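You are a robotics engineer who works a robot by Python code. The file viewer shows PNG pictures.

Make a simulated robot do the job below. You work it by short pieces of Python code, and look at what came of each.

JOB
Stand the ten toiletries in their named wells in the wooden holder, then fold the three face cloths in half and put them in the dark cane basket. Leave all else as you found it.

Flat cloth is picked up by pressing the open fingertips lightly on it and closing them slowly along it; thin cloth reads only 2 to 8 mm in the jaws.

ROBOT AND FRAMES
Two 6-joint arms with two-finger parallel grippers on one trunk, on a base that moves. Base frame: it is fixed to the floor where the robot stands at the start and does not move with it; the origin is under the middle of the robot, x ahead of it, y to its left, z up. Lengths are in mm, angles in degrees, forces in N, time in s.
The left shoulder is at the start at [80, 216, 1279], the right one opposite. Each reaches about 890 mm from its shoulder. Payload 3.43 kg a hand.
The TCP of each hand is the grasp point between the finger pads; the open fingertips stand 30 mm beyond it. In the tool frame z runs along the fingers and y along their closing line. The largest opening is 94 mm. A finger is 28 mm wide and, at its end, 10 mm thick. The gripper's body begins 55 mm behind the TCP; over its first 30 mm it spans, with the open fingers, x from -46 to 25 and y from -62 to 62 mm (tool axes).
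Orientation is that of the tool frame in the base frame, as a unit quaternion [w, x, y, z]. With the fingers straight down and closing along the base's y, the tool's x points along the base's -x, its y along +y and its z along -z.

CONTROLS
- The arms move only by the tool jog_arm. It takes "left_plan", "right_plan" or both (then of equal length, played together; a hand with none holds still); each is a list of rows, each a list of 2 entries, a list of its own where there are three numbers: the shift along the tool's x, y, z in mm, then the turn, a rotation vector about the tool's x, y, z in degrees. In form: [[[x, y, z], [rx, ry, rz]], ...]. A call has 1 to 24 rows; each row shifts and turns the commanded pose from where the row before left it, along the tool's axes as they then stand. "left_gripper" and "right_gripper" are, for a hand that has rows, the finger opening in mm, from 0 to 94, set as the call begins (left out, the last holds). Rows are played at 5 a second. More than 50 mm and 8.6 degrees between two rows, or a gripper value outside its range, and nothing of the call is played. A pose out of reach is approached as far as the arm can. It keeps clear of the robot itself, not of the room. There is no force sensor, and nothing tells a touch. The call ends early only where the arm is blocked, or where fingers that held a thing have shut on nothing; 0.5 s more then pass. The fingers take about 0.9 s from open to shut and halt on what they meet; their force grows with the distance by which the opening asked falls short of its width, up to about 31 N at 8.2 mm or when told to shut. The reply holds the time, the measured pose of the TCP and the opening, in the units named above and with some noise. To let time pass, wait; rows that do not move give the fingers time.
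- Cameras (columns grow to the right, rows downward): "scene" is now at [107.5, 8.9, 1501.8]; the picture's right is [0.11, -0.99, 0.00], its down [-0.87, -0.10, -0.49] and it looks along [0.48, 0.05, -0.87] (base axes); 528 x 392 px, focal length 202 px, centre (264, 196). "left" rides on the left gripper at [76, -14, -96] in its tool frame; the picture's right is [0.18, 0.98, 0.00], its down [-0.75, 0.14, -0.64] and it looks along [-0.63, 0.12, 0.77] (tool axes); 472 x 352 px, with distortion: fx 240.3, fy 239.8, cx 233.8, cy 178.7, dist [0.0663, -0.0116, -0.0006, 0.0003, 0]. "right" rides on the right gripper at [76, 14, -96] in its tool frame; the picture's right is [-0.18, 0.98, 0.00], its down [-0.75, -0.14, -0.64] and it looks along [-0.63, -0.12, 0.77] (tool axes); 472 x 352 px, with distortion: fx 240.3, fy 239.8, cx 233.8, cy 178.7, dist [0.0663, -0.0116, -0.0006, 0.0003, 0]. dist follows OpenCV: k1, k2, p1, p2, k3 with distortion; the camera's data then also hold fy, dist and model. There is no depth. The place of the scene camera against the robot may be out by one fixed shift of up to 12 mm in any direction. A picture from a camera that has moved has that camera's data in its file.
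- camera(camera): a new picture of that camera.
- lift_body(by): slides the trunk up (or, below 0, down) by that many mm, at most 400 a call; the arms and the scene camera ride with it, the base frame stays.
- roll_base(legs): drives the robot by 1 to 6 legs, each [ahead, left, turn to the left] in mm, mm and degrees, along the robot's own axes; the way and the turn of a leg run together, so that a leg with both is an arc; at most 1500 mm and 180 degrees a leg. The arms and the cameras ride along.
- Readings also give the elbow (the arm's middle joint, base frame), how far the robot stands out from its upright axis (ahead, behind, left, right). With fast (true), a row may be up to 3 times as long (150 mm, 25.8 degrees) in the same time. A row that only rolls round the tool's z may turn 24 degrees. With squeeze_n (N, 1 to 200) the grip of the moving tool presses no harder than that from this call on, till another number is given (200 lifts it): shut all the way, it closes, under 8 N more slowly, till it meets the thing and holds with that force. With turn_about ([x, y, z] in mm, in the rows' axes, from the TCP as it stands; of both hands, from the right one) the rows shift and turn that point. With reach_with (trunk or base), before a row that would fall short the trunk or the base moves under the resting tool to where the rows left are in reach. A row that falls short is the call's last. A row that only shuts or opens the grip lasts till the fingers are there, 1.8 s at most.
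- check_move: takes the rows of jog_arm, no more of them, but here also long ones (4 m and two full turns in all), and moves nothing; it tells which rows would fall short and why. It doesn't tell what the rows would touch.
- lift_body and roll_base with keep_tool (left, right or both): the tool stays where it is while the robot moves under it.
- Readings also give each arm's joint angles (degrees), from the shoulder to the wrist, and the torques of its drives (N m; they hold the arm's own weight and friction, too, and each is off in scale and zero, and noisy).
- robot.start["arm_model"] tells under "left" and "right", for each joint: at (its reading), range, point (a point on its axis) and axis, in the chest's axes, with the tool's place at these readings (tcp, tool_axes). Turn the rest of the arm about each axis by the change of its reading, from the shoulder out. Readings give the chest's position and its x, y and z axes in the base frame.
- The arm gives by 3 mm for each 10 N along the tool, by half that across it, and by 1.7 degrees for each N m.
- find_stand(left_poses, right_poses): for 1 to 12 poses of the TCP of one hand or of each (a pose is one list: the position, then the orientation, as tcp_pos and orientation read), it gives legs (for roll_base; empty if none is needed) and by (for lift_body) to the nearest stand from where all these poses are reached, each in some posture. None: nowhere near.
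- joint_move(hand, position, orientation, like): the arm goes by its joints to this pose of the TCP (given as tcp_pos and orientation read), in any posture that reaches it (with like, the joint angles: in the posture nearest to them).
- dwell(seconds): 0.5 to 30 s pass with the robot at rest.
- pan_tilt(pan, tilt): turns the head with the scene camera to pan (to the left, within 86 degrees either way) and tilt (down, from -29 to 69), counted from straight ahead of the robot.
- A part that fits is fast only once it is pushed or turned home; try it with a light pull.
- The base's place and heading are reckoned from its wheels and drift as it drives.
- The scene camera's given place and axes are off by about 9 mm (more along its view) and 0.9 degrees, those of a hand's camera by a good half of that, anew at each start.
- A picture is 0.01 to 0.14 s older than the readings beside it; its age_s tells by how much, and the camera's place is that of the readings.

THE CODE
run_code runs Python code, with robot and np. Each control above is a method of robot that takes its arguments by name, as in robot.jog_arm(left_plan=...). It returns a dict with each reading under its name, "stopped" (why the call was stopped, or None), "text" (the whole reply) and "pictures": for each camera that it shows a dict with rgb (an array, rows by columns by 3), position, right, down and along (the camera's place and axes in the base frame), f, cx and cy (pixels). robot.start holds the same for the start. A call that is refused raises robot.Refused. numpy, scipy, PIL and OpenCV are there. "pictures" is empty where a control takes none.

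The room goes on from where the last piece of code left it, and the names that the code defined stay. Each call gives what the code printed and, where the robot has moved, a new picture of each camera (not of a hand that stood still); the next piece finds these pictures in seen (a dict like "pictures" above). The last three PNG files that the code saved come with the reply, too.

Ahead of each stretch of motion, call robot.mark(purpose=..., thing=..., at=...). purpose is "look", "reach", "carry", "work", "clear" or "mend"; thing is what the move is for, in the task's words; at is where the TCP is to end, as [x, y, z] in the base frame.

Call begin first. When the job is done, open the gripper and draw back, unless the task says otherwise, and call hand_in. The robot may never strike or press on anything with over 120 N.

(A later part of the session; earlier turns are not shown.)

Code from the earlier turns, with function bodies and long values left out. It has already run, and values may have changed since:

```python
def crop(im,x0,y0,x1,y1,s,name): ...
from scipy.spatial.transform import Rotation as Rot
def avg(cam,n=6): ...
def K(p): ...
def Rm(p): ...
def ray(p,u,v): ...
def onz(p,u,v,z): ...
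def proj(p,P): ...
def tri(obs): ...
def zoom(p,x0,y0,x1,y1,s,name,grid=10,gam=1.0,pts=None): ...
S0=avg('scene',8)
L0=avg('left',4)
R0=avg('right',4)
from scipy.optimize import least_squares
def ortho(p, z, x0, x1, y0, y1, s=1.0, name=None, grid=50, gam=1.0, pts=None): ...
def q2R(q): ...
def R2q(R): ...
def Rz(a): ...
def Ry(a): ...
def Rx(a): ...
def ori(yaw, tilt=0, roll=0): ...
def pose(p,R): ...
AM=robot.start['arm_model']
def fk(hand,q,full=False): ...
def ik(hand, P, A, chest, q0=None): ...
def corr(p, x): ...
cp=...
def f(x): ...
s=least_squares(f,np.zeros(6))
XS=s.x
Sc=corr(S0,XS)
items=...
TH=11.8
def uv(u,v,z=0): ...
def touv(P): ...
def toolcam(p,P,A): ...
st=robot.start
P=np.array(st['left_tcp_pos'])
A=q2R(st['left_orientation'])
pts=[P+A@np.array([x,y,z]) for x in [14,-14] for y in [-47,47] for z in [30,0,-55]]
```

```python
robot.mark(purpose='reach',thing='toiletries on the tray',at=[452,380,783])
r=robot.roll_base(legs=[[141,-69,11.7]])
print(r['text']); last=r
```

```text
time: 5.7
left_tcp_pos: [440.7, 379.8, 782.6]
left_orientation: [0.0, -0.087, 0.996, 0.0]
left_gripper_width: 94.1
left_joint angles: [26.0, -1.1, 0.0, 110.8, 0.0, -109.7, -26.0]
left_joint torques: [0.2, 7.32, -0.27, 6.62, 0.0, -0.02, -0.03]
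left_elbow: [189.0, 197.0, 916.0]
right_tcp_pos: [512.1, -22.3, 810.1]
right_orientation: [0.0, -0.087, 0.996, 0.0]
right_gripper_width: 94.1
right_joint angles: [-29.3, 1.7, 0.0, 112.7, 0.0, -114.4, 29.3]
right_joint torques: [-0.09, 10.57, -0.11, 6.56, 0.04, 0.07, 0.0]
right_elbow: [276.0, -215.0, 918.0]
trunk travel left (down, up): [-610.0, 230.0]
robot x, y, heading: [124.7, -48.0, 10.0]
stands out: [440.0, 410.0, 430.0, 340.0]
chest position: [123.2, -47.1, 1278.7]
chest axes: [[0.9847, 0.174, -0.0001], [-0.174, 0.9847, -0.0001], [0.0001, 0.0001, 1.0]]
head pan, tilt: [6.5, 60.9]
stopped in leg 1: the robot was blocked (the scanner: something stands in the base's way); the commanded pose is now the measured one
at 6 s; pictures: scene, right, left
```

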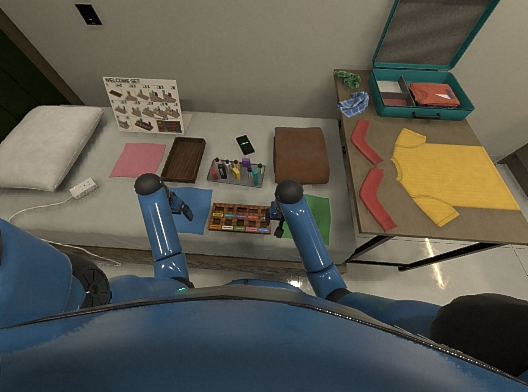

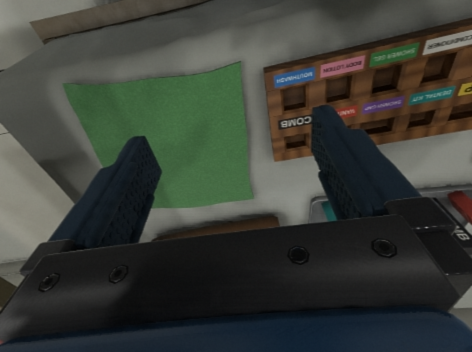

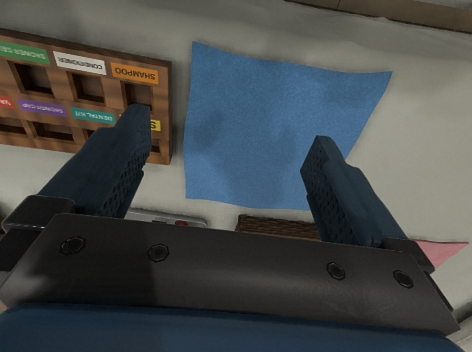

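```python
from scipy.spatial.transform import Slerp
L1=avg('left',4);R1=avg('right',4);S1=avg('scene',4)
def cur(h): return np.array(last[h+'_tcp_pos'],float),q2R(last[h+'_orientation'])
def chest():
    c=last['chest position'];a=last['chest axes'][0]; return np.array([c[0],c[1],c[2],np.degrees(np.arctan2(a[1],a[0]))])
CMD={h:cur(h) for h in ['left','right']}
def O(yaw,tilt=0,roll=0): return ori(TH+yaw,tilt,roll)
def dense(start,wps,blend=30):
    # wps: (P,R,speed mm/s[,blend]) ; returns time-stamped dense path with rounded corners
    Ps=[np.array(start[0],float)]+[np.array(w[0],float) for w in wps]; Rs=[start[1]]+[w[1] for w in wps]
    T=[0]
    for i,w in enumerate(wps):
        d=np.linalg.norm(Ps[i+1]-Ps[i]); a=np.degrees(np.linalg.norm(Rot.from_matrix(Rs[i].T@Rs[i+1]).as_rotvec()))
        T.append(T[-1]+max(d/w[2],a/38.,.02))
    T=np.array(T); Ps=np.array(Ps); sl=Slerp(T,Rot.from_matrix(np.array(Rs)))
    lin=lambda t: np.array([np.interp(t,T,Ps[:,k]) for k in range(3)])
    def at(t):
        t=min(max(t,0),T[-1]); p=lin(t)
        for i in range(1,len(T)-1):
            b=wps[i-1][3] if len(wps[i-1])>3 else blend
            if b<=0: continue
            d0=np.linalg.norm(Ps[i]-Ps[i-1])+1e-6;d1=np.linalg.norm(Ps[i+1]-Ps[i])+1e-6
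            t0=min(b/d0,.5)*(T[i]-T[i-1]);t1=min(b/d1,.5)*(T[i+1]-T[i])
            if T[i]-t0<t<T[i]+t1:
                s=(t-T[i]+t0)/t0*.5 if t<T[i] else .5+(t-T[i])/t1*.5
                p=(1-s)**2*lin(T[i]-t0)+2*s*(1-s)*Ps[i]+s*s*lin(T[i]+t1)
        return p,sl(t).as_matrix()
    return at,T[-1]
def mkrows(start,poses):
    rows=[];P,A=start
    for p,a in poses:
        rows.append([[float(x) for x in A.T@(p-P)],[float(x) for x in np.degrees(Rot.from_matrix(A.T@a).as_rotvec())]]);P,A=p,a
    return rows
def plan(d,blend=30):
    fs={h:dense(CMD[h],w,blend) for h,w in d.items()}
    n=max(1,int(np.ceil(max(T for f,T in fs.values())*5)))
    while True:
        s=np.arange(1,n+1)/n
        if n>=4:
            w=np.ones(n);w[0]=.55;w[-1]=.55; s=np.cumsum(w)/w.sum()
        ps={h:[f(x*T) for x in s] for h,(f,T) in fs.items()}
        rows={h:mkrows(CMD[h],ps[h]) for h in ps}
        if all(np.linalg.norm(r[0])<49.5 and np.linalg.norm(r[1])<8.5 for h in rows for r in rows[h]): return ps,rows
        n+=1
def chk(d,blend=30,ch=None,verbose=False):
    ps,rows=plan(d,blend); ch=chest() if ch is None else ch
    for h in ps:
        q=last[h+'_joint angles'];Q=[];E=[]
        for p,a in ps[h]:
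            q,e=ik(h,p,a,ch,q);Q.append(q);E.append(e)
        Q=np.array(Q); print(h,len(Q),'rows maxerr %.1f'%max(E),'min',Q.min(0),'max',Q.max(0),'end',Q[-1])
        if verbose: print(np.c_[Q,E])
def show():
    for h in ['left','right']:
        P,A=cur(h); print(h,'uv',touv(P),'err',P-CMD[h][0],'ang %.1f'%np.degrees(np.linalg.norm(Rot.from_matrix(A.T@CMD[h][1]).as_rotvec())),'w',last[h+'_gripper_width'],'q',last[h+'_joint angles'])
    print('chest',chest(),'stopped',last['stopped'])
def go(d,grip={},blend=30,quiet=False,**kw):
    global last
    ps,rows=plan(d,blend); n=len(next(iter(rows.values())))
    k=int(np.ceil(n/24)); cuts=np.linspace(0,n,k+1).round().astype(int)
    for a,b in zip(cuts[:-1],cuts[1:]):
        args={h+'_plan':rows[h][a:b] for h in rows}
        for h,g in grip.items(): args[h+'_gripper']=float(g)
        last=robot.jog_arm(**args,**kw)
        if last['stopped']:
            print(last['text'])
            for h in rows: CMD[h]=cur(h)
            return False
        for h in rows: CMD[h]=ps[h][b-1]
    if not quiet: show()
    return True
def grip(d,n=1,**kw):
    global last
    args={}
    for h,g in d.items(): args[h+'_plan']=[[[0,0,0],[0,0,0]]]*n; args[h+'_gripper']=float(g)
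    last=robot.jog_arm(**args,**kw); print({h:last[h+'_gripper_width'] for h in d},last['stopped'])
def body(by,**kw):
    global last
    z0=chest()[2]; last=robot.lift_body(by=by,**kw)
    for h in CMD:
        if kw.get('keep_tool') not in (h,'both'): CMD[h]=(CMD[h][0]+[0,0,by],CMD[h][1])
    show()
d={'left':[(uv(745,125,975),O(0,10),230)],'right':[(uv(570,-290,990),O(0,35),230)]}
chk(d)
```

```text
left 8 rows maxerr 17.4 min [  -0.1    1.     0.    93.8   -0.4 -115.   -22.9] max [  23.1   34.3    0.   111.2    0.9 -111.4    1.7] end [  -0.1   34.3    0.    93.8   -0.4 -115.     1.7]
right 8 rows maxerr 0.0 min [ -27.7   -0.4    0.   116.    -5.3 -114.8   -0.1] max [  -1.6    3.     0.   142.     0.1 -110.    27.1] end [  -1.6    3.     0.   142.     0.1 -110.    -0.1]
at 6 s; pictures: none, as the robot has not moved
```

```python
d={'left':[(uv(745,125,975),O(0,19),230)],'right':[(uv(570,-290,990),O(0,36),230)]}
chk(d)
robot.mark(purpose='reach',thing='toiletries on the tray',at=list(uv(745,125,755)))
go(d)
L2=avg('left',4);R2=avg('right',3);S2=avg('scene',3)
body(-220)
L3=avg('left',6);R3=avg('right',3);S3=avg('scene',6)
zoom(L2,0,0,472,260,2.5,'a.png',20,.8)
zoom(L3,0,0,472,260,2.5,'b.png',20,.8)
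```

```text
left 8 rows maxerr 0.0 min [  -0.2    0.6    0.   100.3   -0.7 -114.8  -23. ] max [  23.3   30.9    0.   112.4    1.7 -110.8    1.6] end [  -0.2   30.9    0.   100.3   -0.7 -112.3    1.6]
right 8 rows maxerr 0.0 min [ -27.8   -0.7    0.   116.1   -5.4 -114.6   -0.1] max [  -1.6    2.3    0.   142.3    0.1 -108.6   27.1] end [  -1.6    2.3    0.   142.3    0.1 -108.6   -0.1]
left uv [745.5 124.3 975.2] err [ 0.6 -0.6  0.2] ang 0.4 w 94.1 q [-0.4, 31.2, 0.0, 100.1, -0.9, -112.5, 1.4]
right uv [ 570.1 -289.6  990.3] err [0.  0.4 0.3] ang 0.3 w 94.1 q [-1.8, 2.3, 0.0, 142.4, -0.1, -108.6, -0.3]
chest [ 123.2  -47.  1278.7   10. ] stopped None
left uv [745.2 125.  756. ] err [ 0.2 -0.   1. ] ang 0.3 w 94.1 q [-0.3, 31.1, 0.0, 100.3, -0.9, -112.5, 1.4]
right uv [ 570.2 -290.2  770.6] err [ 0.2 -0.2  0.6] ang 0.2 w 94.1 q [-1.6, 2.4, 0.0, 142.4, 0.0, -108.8, -0.3]
chest [ 123.   -47.2 1058.9   10. ] stopped None
at 11 s; pictures: scene, right, left, a.png, b.png
```

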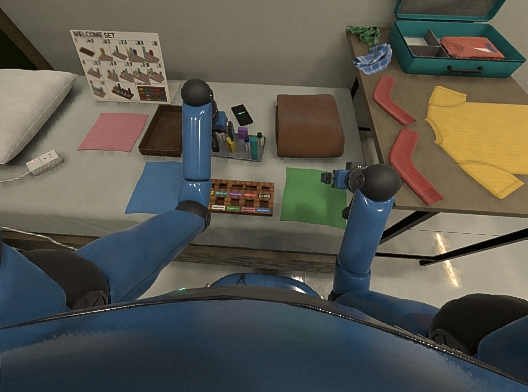

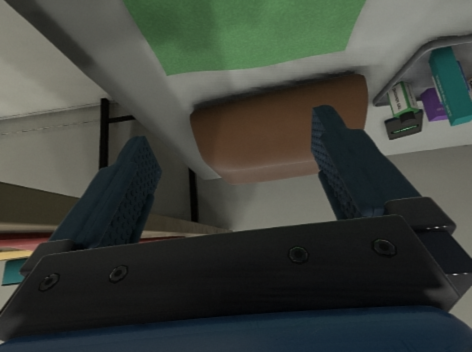

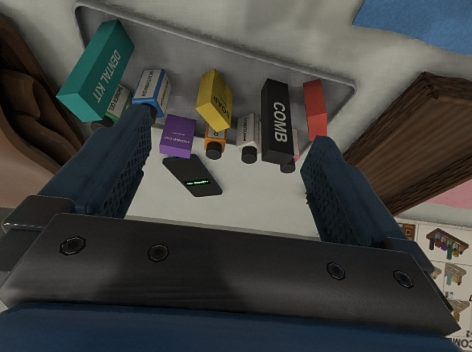

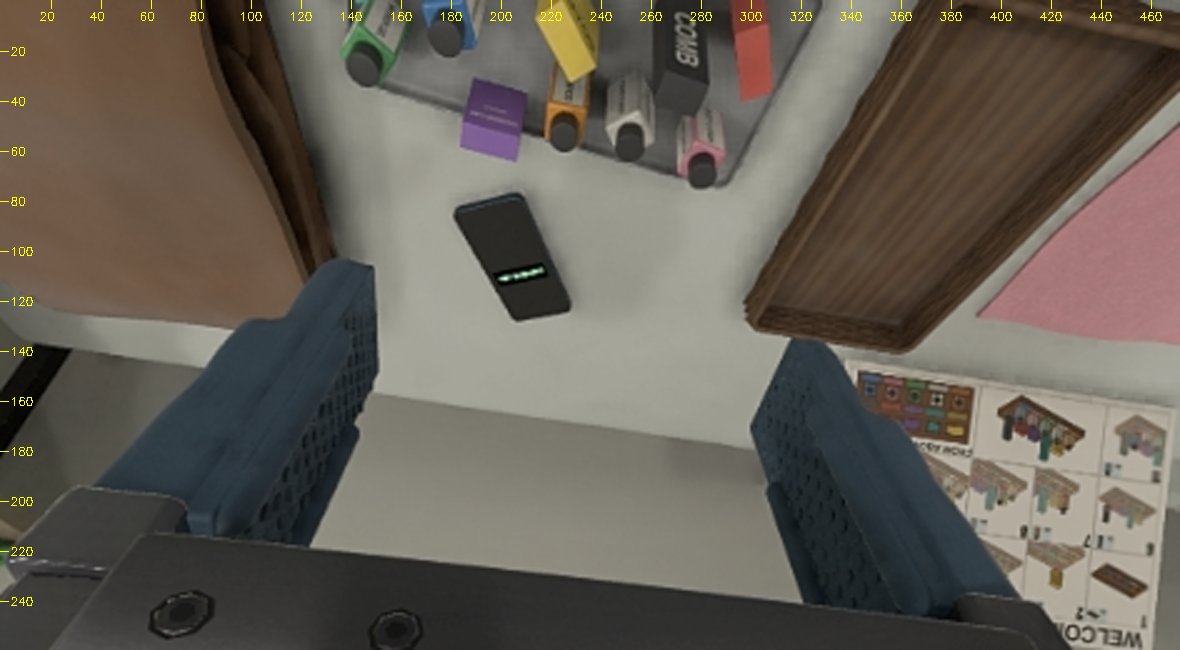

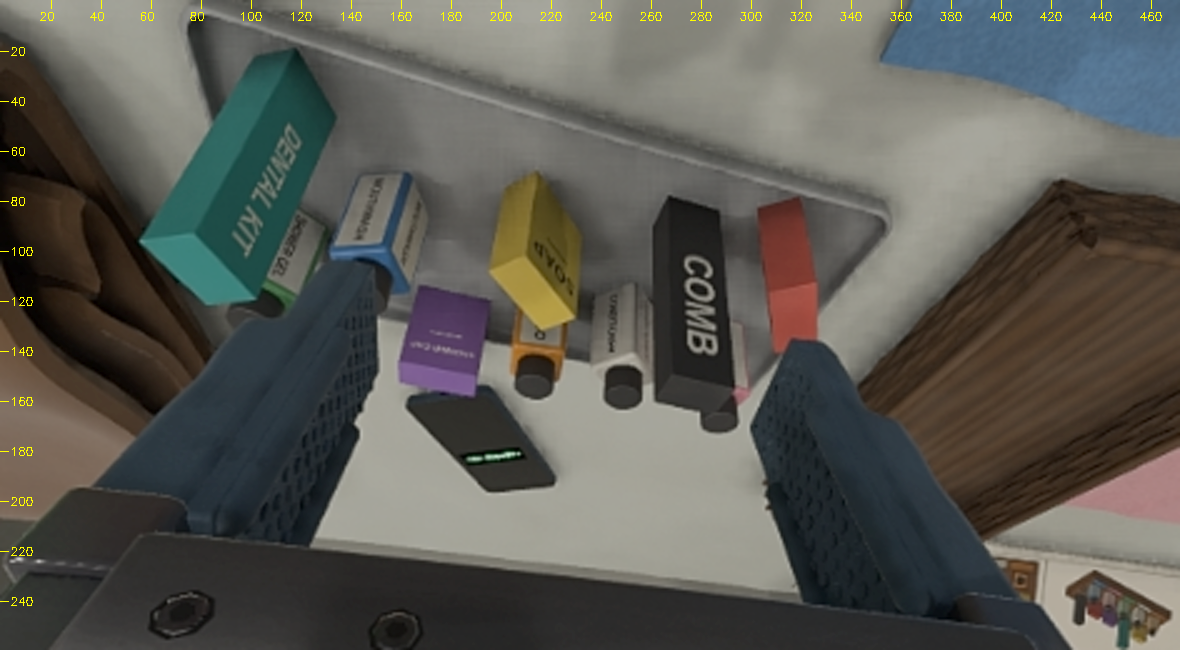

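```python
zoom(L3,50,10,200,165,7,'a.png',10,.7)
zoom(L3,190,55,340,180,8,'b.png',10,.7)
zoom(L2,125,0,320,80,7,'c.png',10,.7)
```

```text
at 11 s; pictures: a.png, b.png, c.png
```

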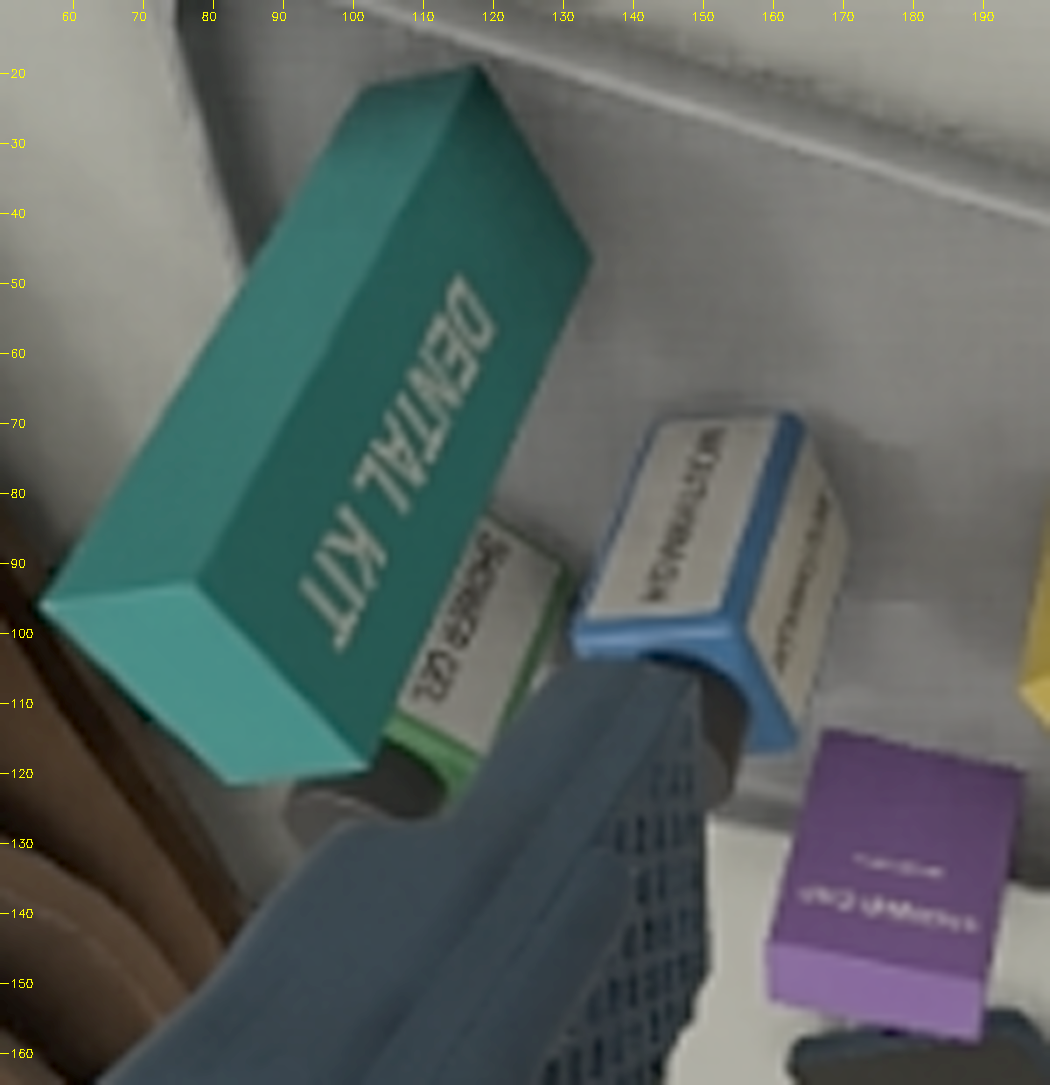

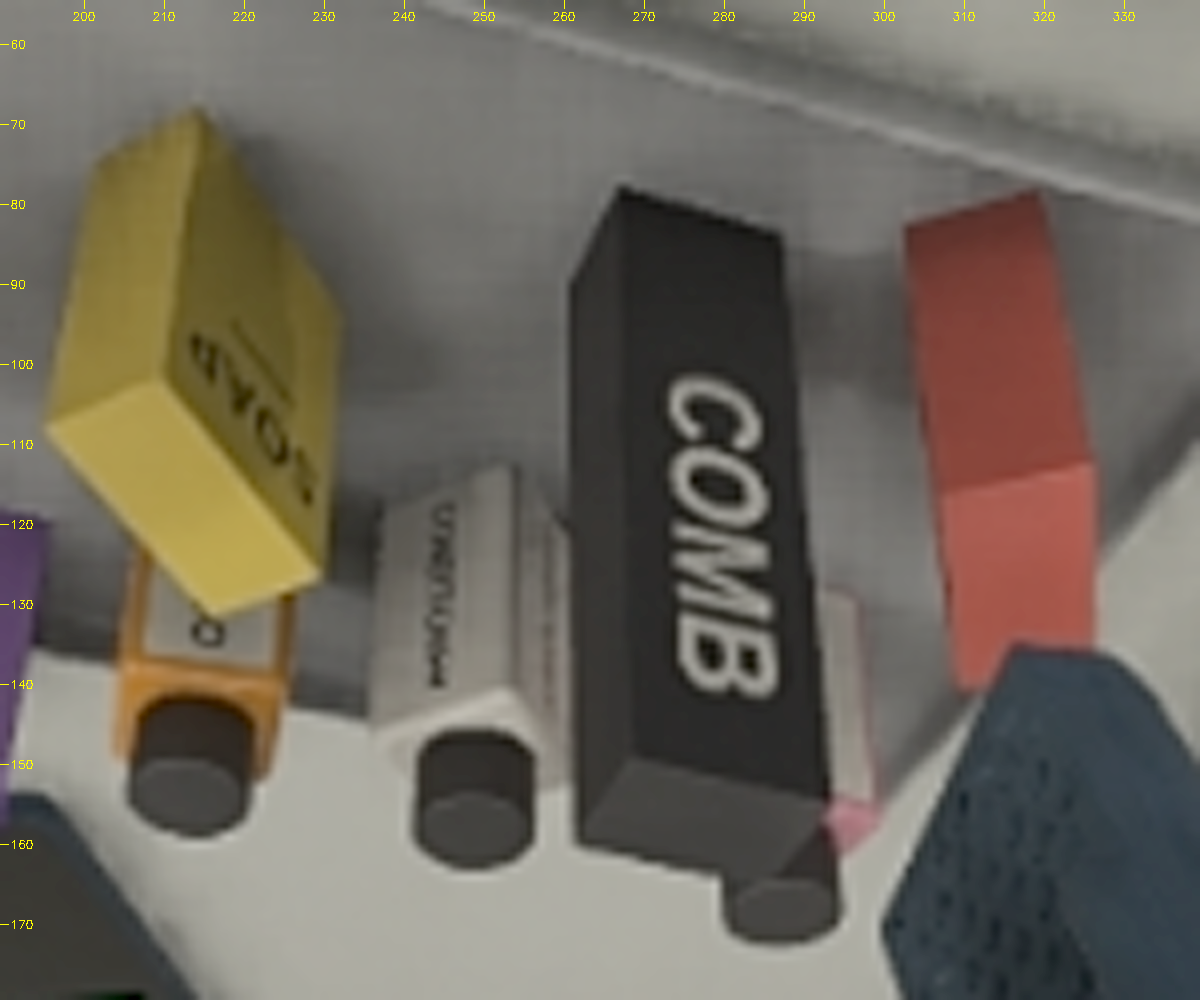

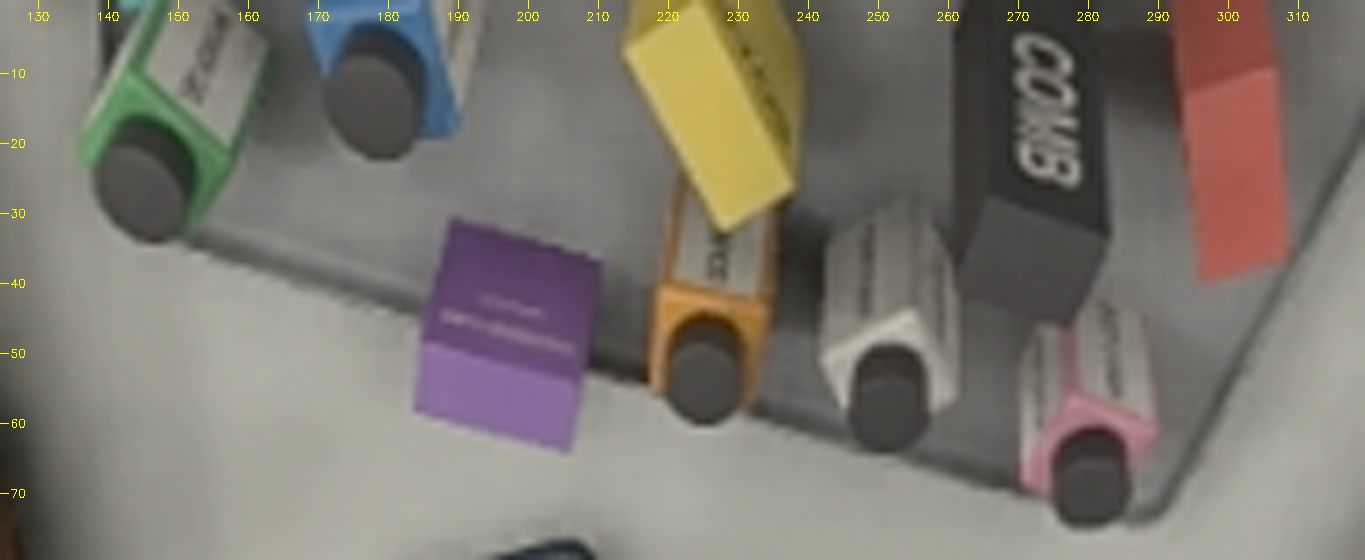

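```python
zoom(L1,0,20,180,175,6,'a.png',10,.6)
zoom(R1,255,15,472,170,6,'b.png',10,.6)
zoom(R3,365,25,472,145,8,'c.png',10,.7)
```

```text
at 11 s; pictures: a.png, b.png, c.png
```

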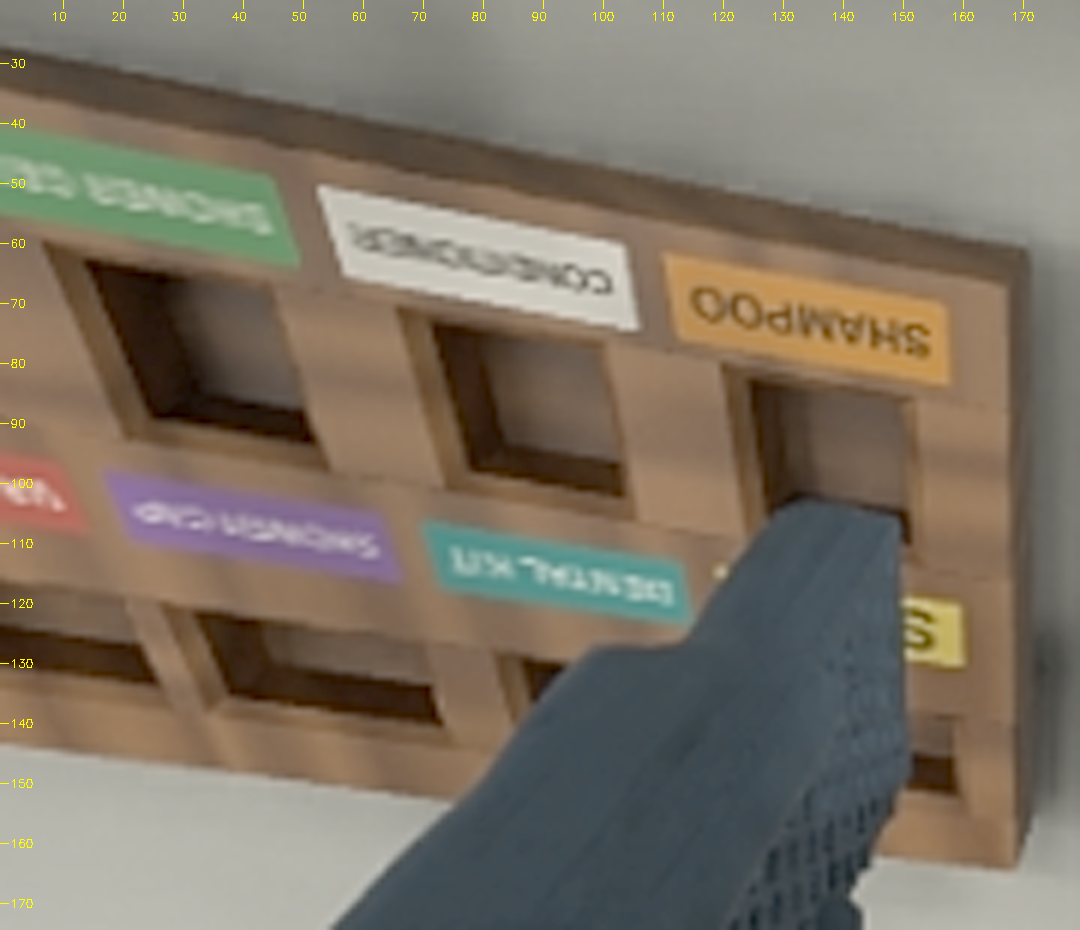

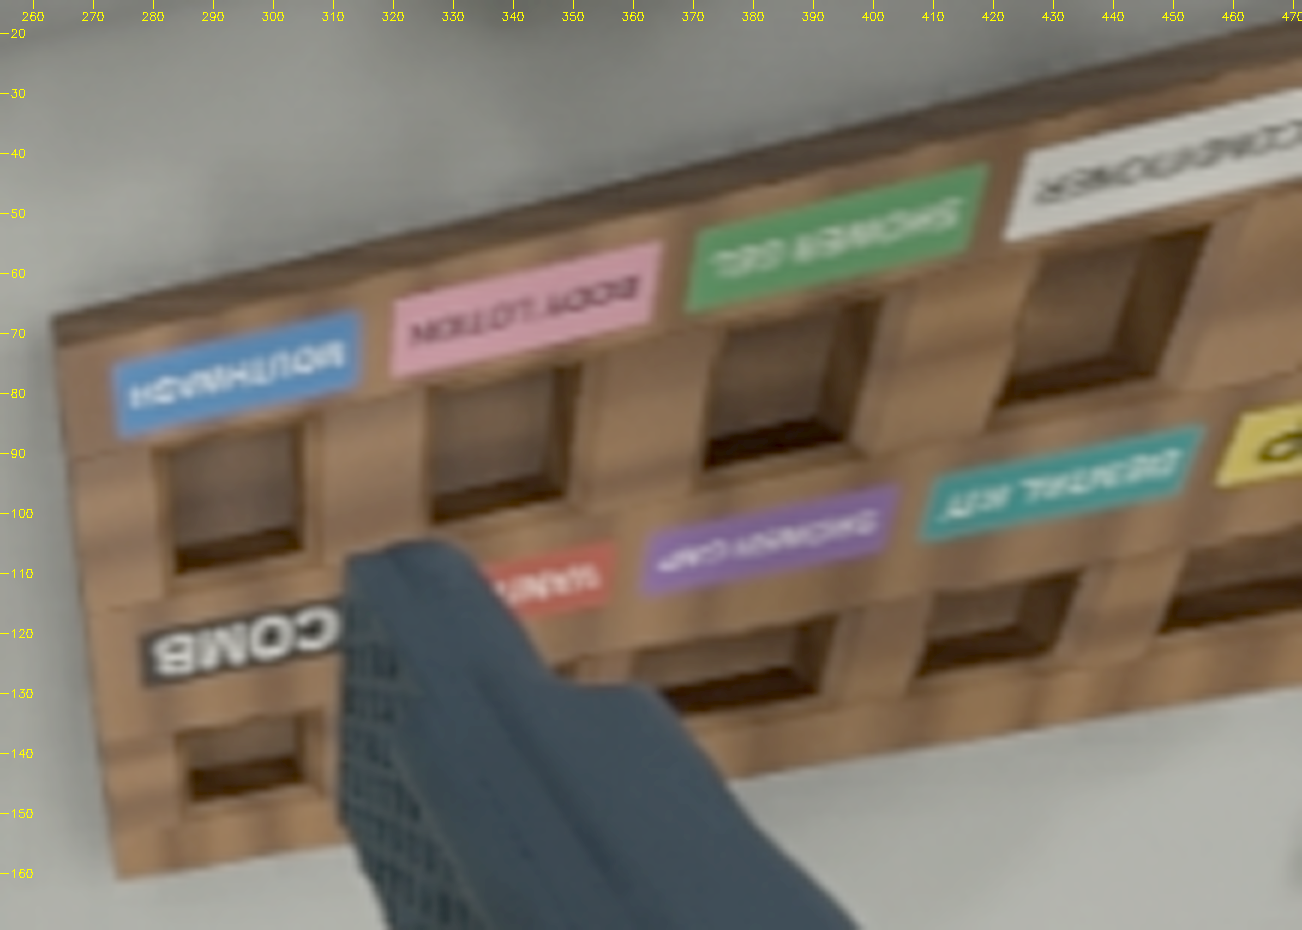

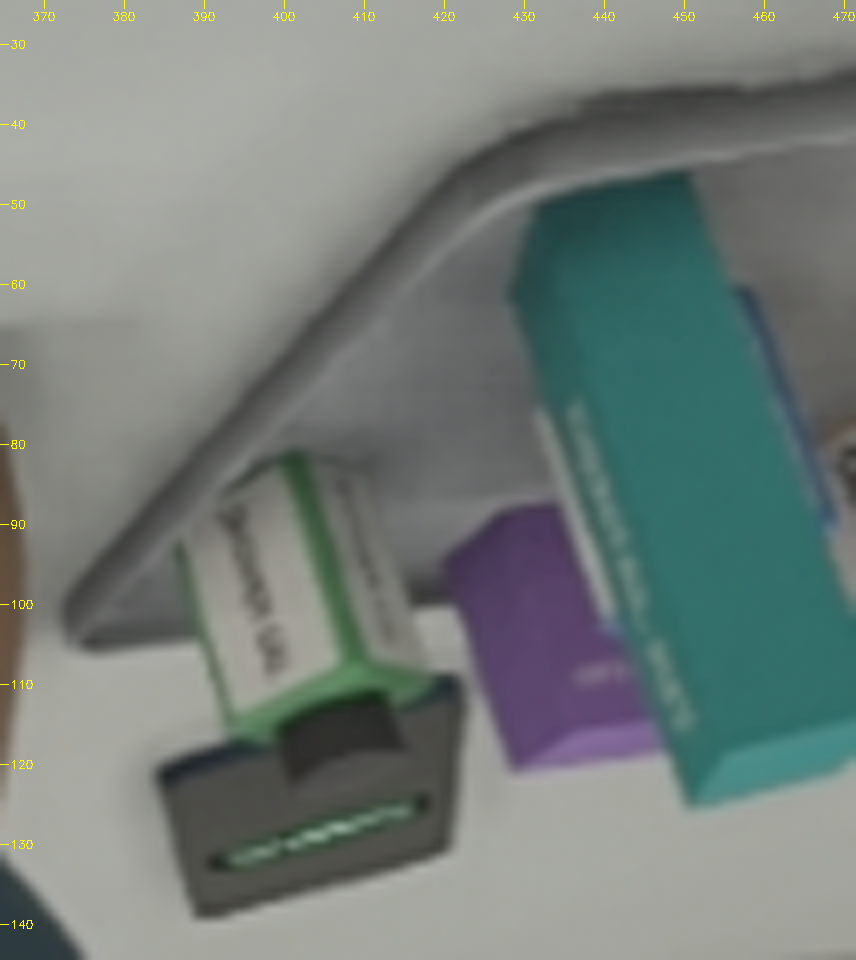

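```python
PAR={}  # name -> [value, prior, sigma]
def addp(n,v,s=1e3): PAR[n]=[float(v),float(v),s]
for c in 'LR':
    for i in range(6): addp(c+str(i),0,3.0 if i<3 else .35)
addp('bx',0,4);addp('by',0,4);addp('bt',0,.5)
for n,v in dict(hu=591,hv=58,hyaw=0,hz=585,hA=151,hB=70,hp=58,lw=26,f0=-62,f1=-46,b0=2,b1=18,bedz=562,z0=565).items(): addp(n,v,30)
addp('fw',14,.7);addp('fo',47,.7);addp('fz',30,.7)
PIC={'L0':L0,'R0':R0,'L1':L1,'R1':R1,'L2':L2,'L3':L3,'R3':R3}
def val(): return {k:v[0] for k,v in PAR.items()}
def cam(n,V=None,c=None):
    V=V or val(); p=PIC[n] if isinstance(n,str) else n; c=c or n[0]
    q=corr(p,np.array([V[c+str(i)] for i in range(6)]))
    if isinstance(n,str):
        if n in('L0','R0'):
            Rb=Rz(V['bt']); q['position']=Rb@q['position']+[V['bx'],V['by'],0]
            for k in['right','down','along']: q[k]=Rb@q[k]
        if n+'x' in V:
            q=corr(q,np.array([V[n+k] for k in 'xyzabc']))
    return q
def jitter(n):
    for k in 'xyz': addp(n+k,0,.5)
    for k in 'abc': addp(n+k,0,.12)
for n in PIC: jitter(n)
OBS=[]
def px(o,X,Y): return o[0]+X/o[2]-.5,o[1]+Y/o[2]-.5
def hpt(V,a,b,z=None): return uv(*(np.array([V['hu'],V['hv'],0])+Rz(V['hyaw'])@[a,b,0]+[0,0,V['hz'] if z is None else z]))
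def lab(row,j,c): return lambda V: hpt(V,V[row+('0' if c[0]=='n' else '1')],(2-j)*V['hp']+(V['lw'] if c[1]=='l' else -V['lw']))
def hc(c,bottom=False): return lambda V: hpt(V,-V['hB'] if c[0]=='n' else V['hB'],V['hA'] if c[1]=='l' else -V['hA'],V['bedz'] if bottom else None)
def addlab(n,o,d):
    for (row,j),cs in d.items():
        for c,xy in cs.items():
            OBS.append((n,(hc(c,j==1) if row=='h' else lab(row,j,c)),*px(o,*xy),.4 if row!='h' else .6,f'{row}{j}{c}'))
addlab('L1',(0,20,6),{('f',0):dict(nr=(664,252),nl=(948,302),fr=(676,340),fl=(951,386)),('f',1):dict(nr=(317,184),nl=(624,243),fr=(343,274),fl=(640,332)),('f',2):dict(nl=(277,176),fl=(301,267)),
 ('b',2):dict(nr=(104,472),nl=(386,513),fr=(130,540),fl=(402,584)),('b',1):dict(nr=(423,520),nl=(685,560),fr=(438,589),fl=(692,624)),('b',0):dict(nl=(962,601),fl=(965,667)),('b',3):dict(nl=(56,463),fl=(88,535)),
 ('h',0):dict(nl=(1008,284),fl=(1016,868)),('h',1):dict(nl=(1030,247))})
addlab('R1',(255,15,6),{('f',4):dict(nr=(112,364),nl=(361,310),fr=(118,439),fl=(360,387)),('f',3):dict(nr=(393,301),nl=(663,240),fr=(391,378),fl=(657,320)),('f',2):dict(nr=(694,232),nl=(990,162),fr=(685,314),fl=(975,247)),('f',1):dict(nr=(1027,152),fr=(1003,242)),
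 ('b',4):dict(nr=(139,632),fr=(143,688)),('b',3):dict(nl=(616,541),fl=(613,602)),('b',2):dict(nr=(646,535),nl=(898,484),fr=(641,597),fl=(889,549)),('b',1):dict(nr=(927,478),nl=(1206,424),fr=(918,543),fl=(1192,491)),('b',0):dict(nr=(1234,418),fr=(1216,488)),
 ('h',0):dict(nr=(55,348),fr=(118,880)),('h',1):dict(nr=(50,316))})
addlab('L0',(0,70,5),{('b',0):dict(nr=(740,472),nl=(912,471),fr=(748,514),fl=(916,514)),('f',0):dict(nl=(875,284),fl=(882,337)),('f',2):dict(nr=(235,287),nl=(436,287),fr=(267,339)),('f',3):dict(nr=(4,286),nl=(204,286),fr=(40,340),fl=(238,340)),('b',3):dict(nr=(146,479),fr=(168,521)),('h',0):dict(nl=(910,265),fl=(972,641),fr=(47,657)),('h',1):dict(nl=(924,226))})
addlab('R0',(250,70,5),{('f',2):dict(nr=(626,271),nl=(834,208),fr=(629,316),fl=(831,254)),('f',1):dict(nr=(859,200),nl=(1092,122),fr=(857,246),fl=(1086,174)),('b',1):dict(nr=(842,376),nl=(1046,323),fr=(840,418),fl=(1042,366)),('f',4):dict(nr=(226,398),fr=(233,438)),('h',0):dict(nr=(187,394),fr=(275,683)),('h',1):dict(nr=(178,356))})
# items: yaw=0 -> wide face to the robot
IT={'dental':(811,4,65,28,18,108),'soap':(845,114,55,42,18,58),'comb':(830,189,5,28,18,108),'vanity':(831,236,-68,42,18,58),'cap':(921,74,-2,42,18,58),
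    'mouth':(849,40,-20,27,27,56),'gel':(886,-14,40,27,27,56),'shampoo':(906,123,0,27,27,56),'cond':(899,172,-35,27,27,56),'lotion':(904,233,30,27,27,56)}
BOT=['mouth','gel','shampoo','cond','lotion']
for k,t in IT.items():
    addp(k+'_u',t[0],30);addp(k+'_v',t[1],30);addp(k+'_y',t[2],30)
    if k not in BOT: addp(k+'_w',t[3],10);addp(k+'_d',t[4],10);addp(k+'_h',t[5],20)
addp('bot_w',27,10);addp('bot_h',56,20);addp('bot_c',68,20)
def dims(V,k): return (V['bot_w'],V['bot_w'],V['bot_h']) if k in BOT else (V[k+'_w'],V[k+'_d'],V[k+'_h'])
def ic(k,c,top):
    def f(V):
        w,d,h=dims(V,k)
        if c=='c': return uv(V[k+'_u'],V[k+'_v'],V['z0']+V['bot_c'])
        return uv(*(np.array([V[k+'_u'],V[k+'_v'],V['z0']+(h if top else 0)])+Rz(V[k+'_y'])@[(-d if c[0]=='n' else d)/2,(w if c[1]=='l' else -w)/2,0]))
    return f
def additem(n,o,k,top={},bot={},sig=None):
    for t,cs in((1,top),(0,bot)):
        for c,xy in cs.items(): OBS.append((n,ic(k,c,t),*px(o,*xy),sig or (.5 if k not in BOT or c=='c' else .9),f'{k}{t}{c}'))
o=(50,10,7)
additem('L3',o,'dental',dict(nr=(40,605),fr=(195,582),fl=(370,768),nl=(228,786)) if 0 else {}, {})
for k in ['dental','soap','vanity','gel','mouth','cond','lotion']: pass
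# rough plan positions of the picked corners, to name them
for nm,p,o,z,pts in [('dental',L3,(50,10,7),673,[(40,605),(195,582),(370,768),(228,786)]),('mouth',L3,(50,10,7),621,[(570,630),(735,622),(797,750)]),('soap',L3,(190,55,8),623,[(46,428),(160,376),(323,578),(213,617)]),
  ('comb',L3,(190,55,8),673,[(630,757),(833,803),(575,845)]),('van',L2,(125,0,7),623,[(1183,93),(1277,66),(1291,257),(1203,285)]),('cond',L3,(190,55,8),621,[(368,735),(508,688),(570,785)]),('lot',L2,(125,0,7),621,[(1072,392),(1158,428),(1022,470)]),('gel',L2,(125,0,7),621,[(130,72),(225,168),(80,145)])]:
    print(nm,[touv(onz(p,*px(o,*q),z))[:2] for q in pts])
```

```text
dental [array([797.6, -13.3]), array([789.8,   5.2]), array([815.6,  15.8]), array([823.6,  -3. ])]
mouth [array([837.4,  21.8]), array([829.8,  46.9]), array([854.5,  53.9])]
soap [array([831. ,  89.8]), array([818.7, 104.2]), array([850.5, 130.9]), array([862.6, 115.9])]
comb [array([819.9, 167.4]), array([822.8, 194.4]), array([839.2, 165.9])]
van [array([816.7, 209.2]), array([808.4, 226.8]), array([844. , 246.9]), array([853.7, 229.5])]
cond [array([887. , 144.1]), array([870.2, 163.6]), array([891.9, 179.6])]
lot [array([885.6, 208.1]), array([890.5, 232.9]), array([908.5, 202.2])]
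gel [array([860.4, -20.2]), array([876. ,  -1.4]), array([878.4, -34.1])]
at 11 s; pictures: none, as the robot has not moved
```

```python
for k,y in dict(dental=-67,soap=-50,comb=-6,vanity=-60,mouth=17,cond=40,lotion=-11,gel=-40,shampoo=5).items(): addp(k+'_y',y,30)
o=(50,10,7)
additem('L3',o,'dental',dict(fr=(40,605),nr=(195,582),nl=(370,768),fl=(228,786)),dict(fr=(362,88),nr=(478,63),nl=(594,256)))
additem('L3',o,'mouth',dict(nr=(570,630),nl=(735,622),fl=(797,750)),dict(nr=(658,420),nl=(795,410),fl=(852,535)))
additem('L3',o,'gel',dict(nl=(480,765)),dict(nl=(570,565)))
additem('L3',o,'cap',dict(nr=(765,942),nl=(983,981),fr=(770,1000),fl=(978,1040)),dict(nr=(822,729),nl=(1025,770)))
o=(190,55,8)
additem('L3',o,'soap',dict(fr=(46,428),nr=(160,376),nl=(323,578),fl=(213,617)),dict(fr=(95,160),nr=(200,105),nl=(345,315)))
additem('L3',o,'comb',dict(nr=(630,757),nl=(833,803),fr=(575,845)),dict(fr=(568,285),nr=(620,185),nl=(781,233)))
additem('L3',o,'vanity',dict(fr=(942,494),nr=(1095,461),fl=(957,692)),dict(fr=(903,228),nr=(1042,187)))
additem('L3',o,'cond',dict(nr=(368,735),nl=(508,688),fl=(570,785),c=(474,830)),dict(nr=(380,505),nl=(510,462),fl=(572,535)))
additem('L3',o,'shampoo',dict(nr=(118,660),nl=(290,680),fr=(112,755),fl=(268,780),c=(190,797)))
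additem('L3',o,'lotion',dict(nl=(882,815),c=(782,910)),dict(nl=(857,597)))
o=(125,0,7)
additem('L2',o,'soap',dict(fr=(624,50),nl=(796,188),fl=(722,233)))
additem('L2',o,'vanity',dict(fr=(1183,93),nr=(1277,66),nl=(1291,257),fl=(1203,285)))
additem('L2',o,'comb',dict(nr=(993,193),nl=(1112,233),fl=(1072,327),fr=(955,290)))
additem('L2',o,'cap',dict(nr=(424,341),nl=(583,384),fr=(414,409),fl=(571,452)),dict(nr=(453,217),nl=(602,261)))
additem('L2',o,'gel',dict(c=(141,192),nr=(130,72),nl=(225,168),fr=(80,145)))
additem('L2',o,'mouth',dict(c=(372,105),fl=(458,135)))
additem('L2',o,'shampoo',dict(c=(703,383),nr=(660,283),nl=(772,298),fr=(648,385)))
additem('L2',o,'cond',dict(c=(886,410),nr=(820,362),nl=(912,310),fl=(960,390)))
additem('L2',o,'lotion',dict(c=(1090,490),nr=(1072,392),nl=(1158,428),fr=(1022,470)))
o=(365,25,8)
additem('R3',o,'dental',dict(fl=(690,808),fr=(725,745)),dict(fl=(507,295)),sig=.7)
additem('R3',o,'cap',dict(fr=(512,772),nr=(565,725)),dict(fr=(445,565),nr=(505,508)),sig=.8)
additem('R3',o,'gel',dict(nr=(357,662),fr=(228,728)),dict(nr=(297,448)))
st=robot.start
for c,h in(('L','left'),('R','right')):
    p=dict(PIC[c+'0']); sg=-1 if c=='L' else 1
    # picture in tool frame
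    ps=[robot.camera(camera=h) for i in range(1)]
    t=np.array([76,14*sg,-96.]); 
    Pm=np.array(st[h+'_tcp_pos']);Am=q2R(st[h+'_orientation']); print(Am.T@(p['position']-Pm),(Am.T@Rm(p)).round(4).tolist())
print(ps[0].keys())
def solve(verbose=True):
    names=list(PAR); x0=np.array([PAR[n][0] for n in names]); pr=np.array([PAR[n][1] for n in names]); sg=np.array([PAR[n][2] for n in names])
    by={}
    for ob in OBS: by.setdefault(ob[0],[]).append(ob)
    def res(x,raw=False):
        V=dict(zip(names,x)); out=[];lb=[]
        for n,obs in by.items():
            e=proj(cam(n,V),[ob[1](V) for ob in obs])-[[ob[2],ob[3]] for ob in obs]
            if raw: lb+=[(n,ob[5],ee) for ob,ee in zip(obs,e)]
            out.append((e/np.array([ob[4] for ob in obs])[:,None]).ravel())
        return lb if raw else np.r_[np.concatenate(out),(x-pr)/sg]
    s=least_squares(res,x0,loss='soft_l1',f_scale=2.,x_scale=np.minimum(sg,3),max_nfev=25)
    sd=np.sqrt(np.diag(np.linalg.inv(s.jac.T@s.jac)))
    for n,x in zip(names,s.x): PAR[n][0]=x
    global SD; SD=dict(zip(names,sd))
    lb=res(s.x,True); print('rms',np.sqrt(np.mean([e@e for _,_,e in lb])/2).round(2),'bad',[(a,b,e.round(1)) for a,b,e in lb if np.linalg.norm(e)>1.6])
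def pv(*names): print(', '.join(f'{n}={PAR[n][0]:.2f}±{SD[n]:.2f}' for n in names))
def pitem(k): pv(*[n for n in PAR if n.startswith(k+'_')])
solve()
pv(*['L%d'%i for i in range(6)]);pv(*['R%d'%i for i in range(6)]);pv('bx','by','bt');pv(*'hu hv hyaw hz hA hB hp lw f0 f1 b0 b1 bedz z0'.split())
for k in list(IT)+['bot']: pitem(k)
```

```text
[ 77.2 -14.5 -96.2] [[0.1843, -0.7537, -0.6309], [0.9829, 0.1419, 0.1176], [0.0009, -0.6417, 0.767]]
[ 76.2  13.5 -96.9] [[-0.1839, -0.7536, -0.6311], [0.983, -0.1404, -0.1187], [0.0008, -0.6422, 0.7665]]
dict_keys(['stopped', 'text', 'taken', 'pictures'])
rms 0.41 bad [('R1', 'f2fl', array([-1.6,  0.5])), ('R1', 'b1fl', array([-1.8,  0.2])), ('R1', 'b0nr', array([ 1.7, -0.3])), ('L3', 'cond0fl', array([0.2, 1.7]))]
L0=-1.60±2.46, L1=0.48±2.28, L2=0.86±2.11, L3=0.03±0.14, L4=0.22±0.21, L5=0.26±0.17
R0=2.19±2.57, R1=0.13±2.29, R2=0.49±2.16, R3=0.28±0.20, R4=0.03±0.20, R5=-0.22±0.19
bx=-0.61±1.17, by=1.73±1.45, bt=-0.12±0.14
hu=590.32±2.53, hv=57.49±2.40, hyaw=-0.57±0.23, hz=585.69±2.62, hA=149.99±0.96, hB=69.28±0.58, hp=56.93±0.35, lw=25.27±0.17, f0=-63.56±0.56, f1=-48.39±0.49, b0=-1.46±0.39, b1=13.36±0.40, bedz=562.13±3.02, z0=563.75±2.65
dental_u=806.56±2.25, dental_v=1.53±2.45, dental_y=-67.44±0.67, dental_w=27.48±0.37, dental_d=19.63±0.41, dental_h=109.05±0.77
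soap_u=843.21±2.41, soap_v=110.16±2.56, soap_y=-50.18±0.61, soap_w=41.75±0.50, soap_d=19.46±0.46, soap_h=57.11±0.69
comb_u=831.69±2.46, comb_v=179.67±2.65, comb_y=-6.15±0.85, comb_w=26.85±0.44, comb_d=19.29±0.48, comb_h=109.05±0.85
vanity_u=832.74±2.58, vanity_v=230.13±2.77, vanity_y=-61.47±0.67, vanity_w=42.11±0.69, vanity_d=19.79±0.43, vanity_h=56.59±0.82
cap_u=918.37±2.56, cap_v=64.23±2.63, cap_y=-3.67±0.77, cap_w=41.18±0.50, cap_d=19.26±0.67, cap_h=56.32±0.64
mouth_u=850.28±2.39, mouth_v=36.60±2.54, mouth_y=16.71±1.60
gel_u=879.74±2.46, gel_v=-17.59±2.58, gel_y=-36.30±2.01
shampoo_u=895.60±2.57, shampoo_v=116.29±2.66, shampoo_y=1.01±1.94
cond_u=893.88±2.61, cond_v=163.14±2.73, cond_y=41.30±1.85
lotion_u=903.83±2.74, lotion_v=220.16±2.86, lotion_y=-13.76±2.83
bot_w=25.64±0.37, bot_h=52.81±0.67, bot_c=68.34±0.76
at 11 s; pictures: none, as the robot has not moved
```

```python
def toframe(p,R,t):
    q=dict(p); q['position']=R.T@(p['position']-t)
    for k in['right','down','along']: q[k]=R.T@p[k]
    return q
def hframe(p):
    V=val(); return toframe(p,Rz(TH+V['hyaw']),uv(V['hu'],V['hv'],0))
V=val()
ortho(hframe(cam('R1')),V['hz']-2,-80,80,-160,160,4,'a.png',10,.6)
ortho(hframe(cam('L1')),V['hz']-2,-80,80,-160,160,4,'b.png',10,.6)
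ortho(hframe(cam('L0')),V['hz']-2,-80,80,-160,160,4,'c.png',10,.6)
```

```text
at 11 s; pictures: a.png, b.png, c.png
```

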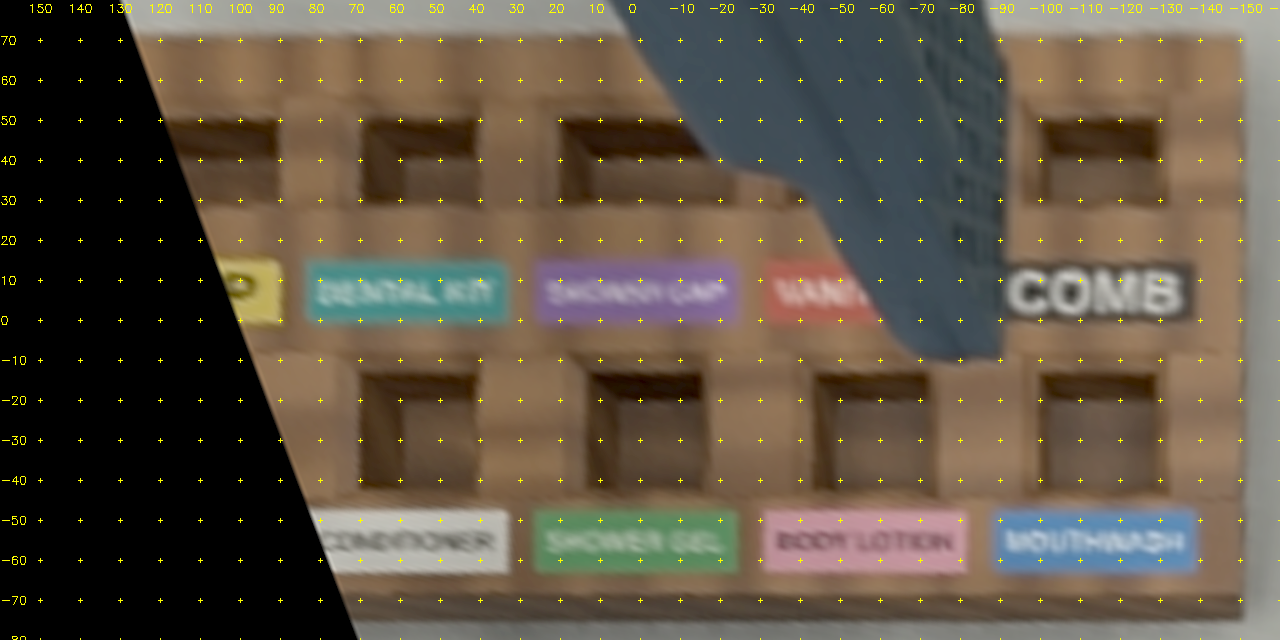

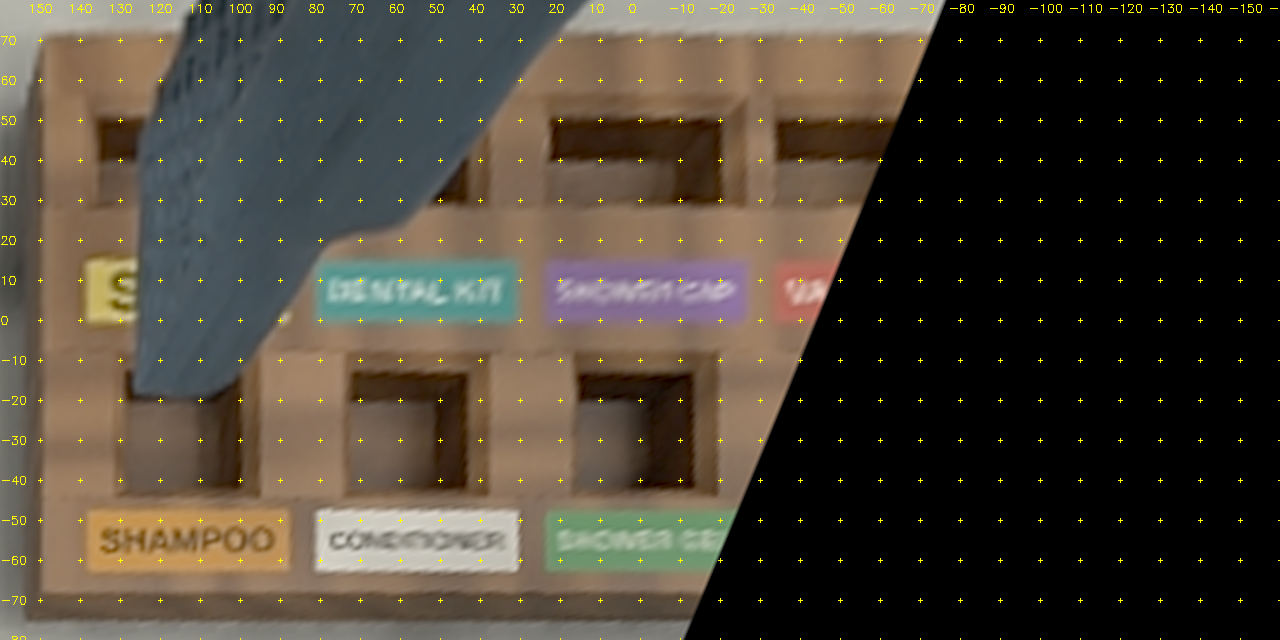

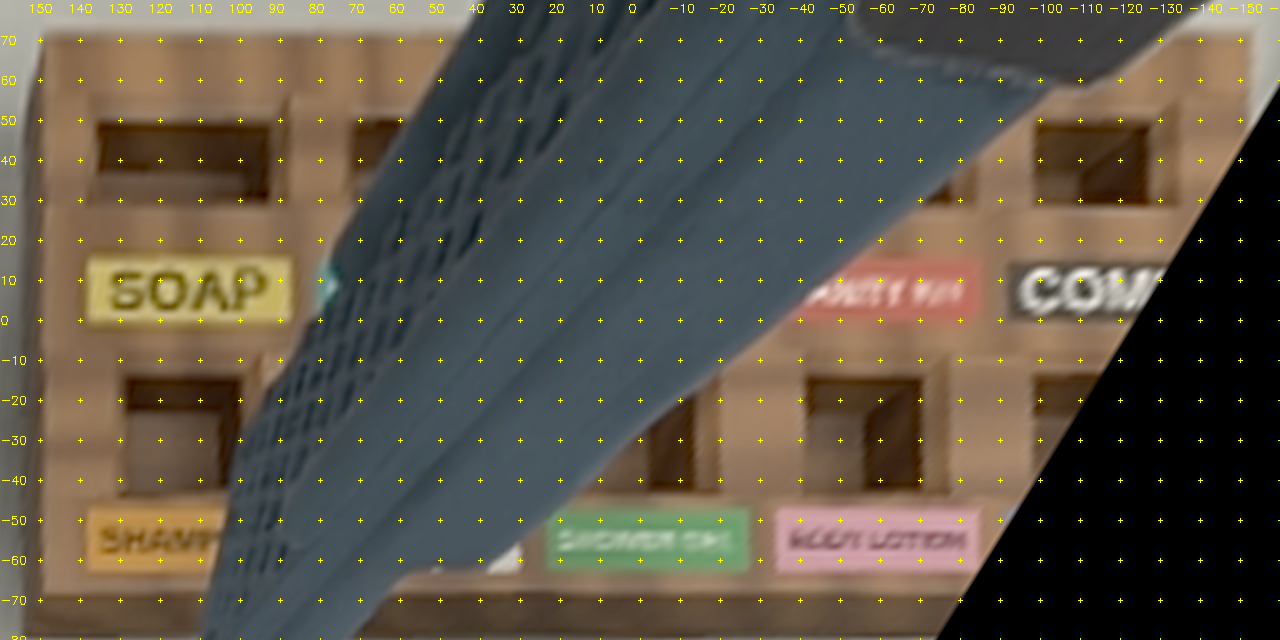

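```python
TC={'L':dict(position=np.array([76,-14,-96.]),right=np.array([.1839,.9829,0]),down=np.array([-.7537,.1410,-.6419]),along=np.array([-.6310,.1180,.7668])),
    'R':dict(position=np.array([76,14,-96.]),right=np.array([-.1839,.9829,0]),down=np.array([-.7537,-.1410,-.6419]),along=np.array([-.6310,-.1180,.7668]))}
def tcam(p,c='L'):
    q=dict(p); q.update(TC[c]); return cam(q,c=c)
# frame: X=-z tool, Y=y tool, Z=x tool
Rt=np.array([[0,0,1],[0,1,0],[-1,0,0.]])
ortho(toframe(tcam(L2),Rt,np.zeros(3)),14,-45,75,-90,90,6,'a.png',10,.5)
ortho(toframe(tcam(L2),Rt,np.zeros(3)),25,-45,95,-90,90,6,'b.png',10,.5)
zoom(S3,310,150,410,240,9,'c.png',10,.6)
```

```text
at 11 s; pictures: a.png, b.png, c.png
```

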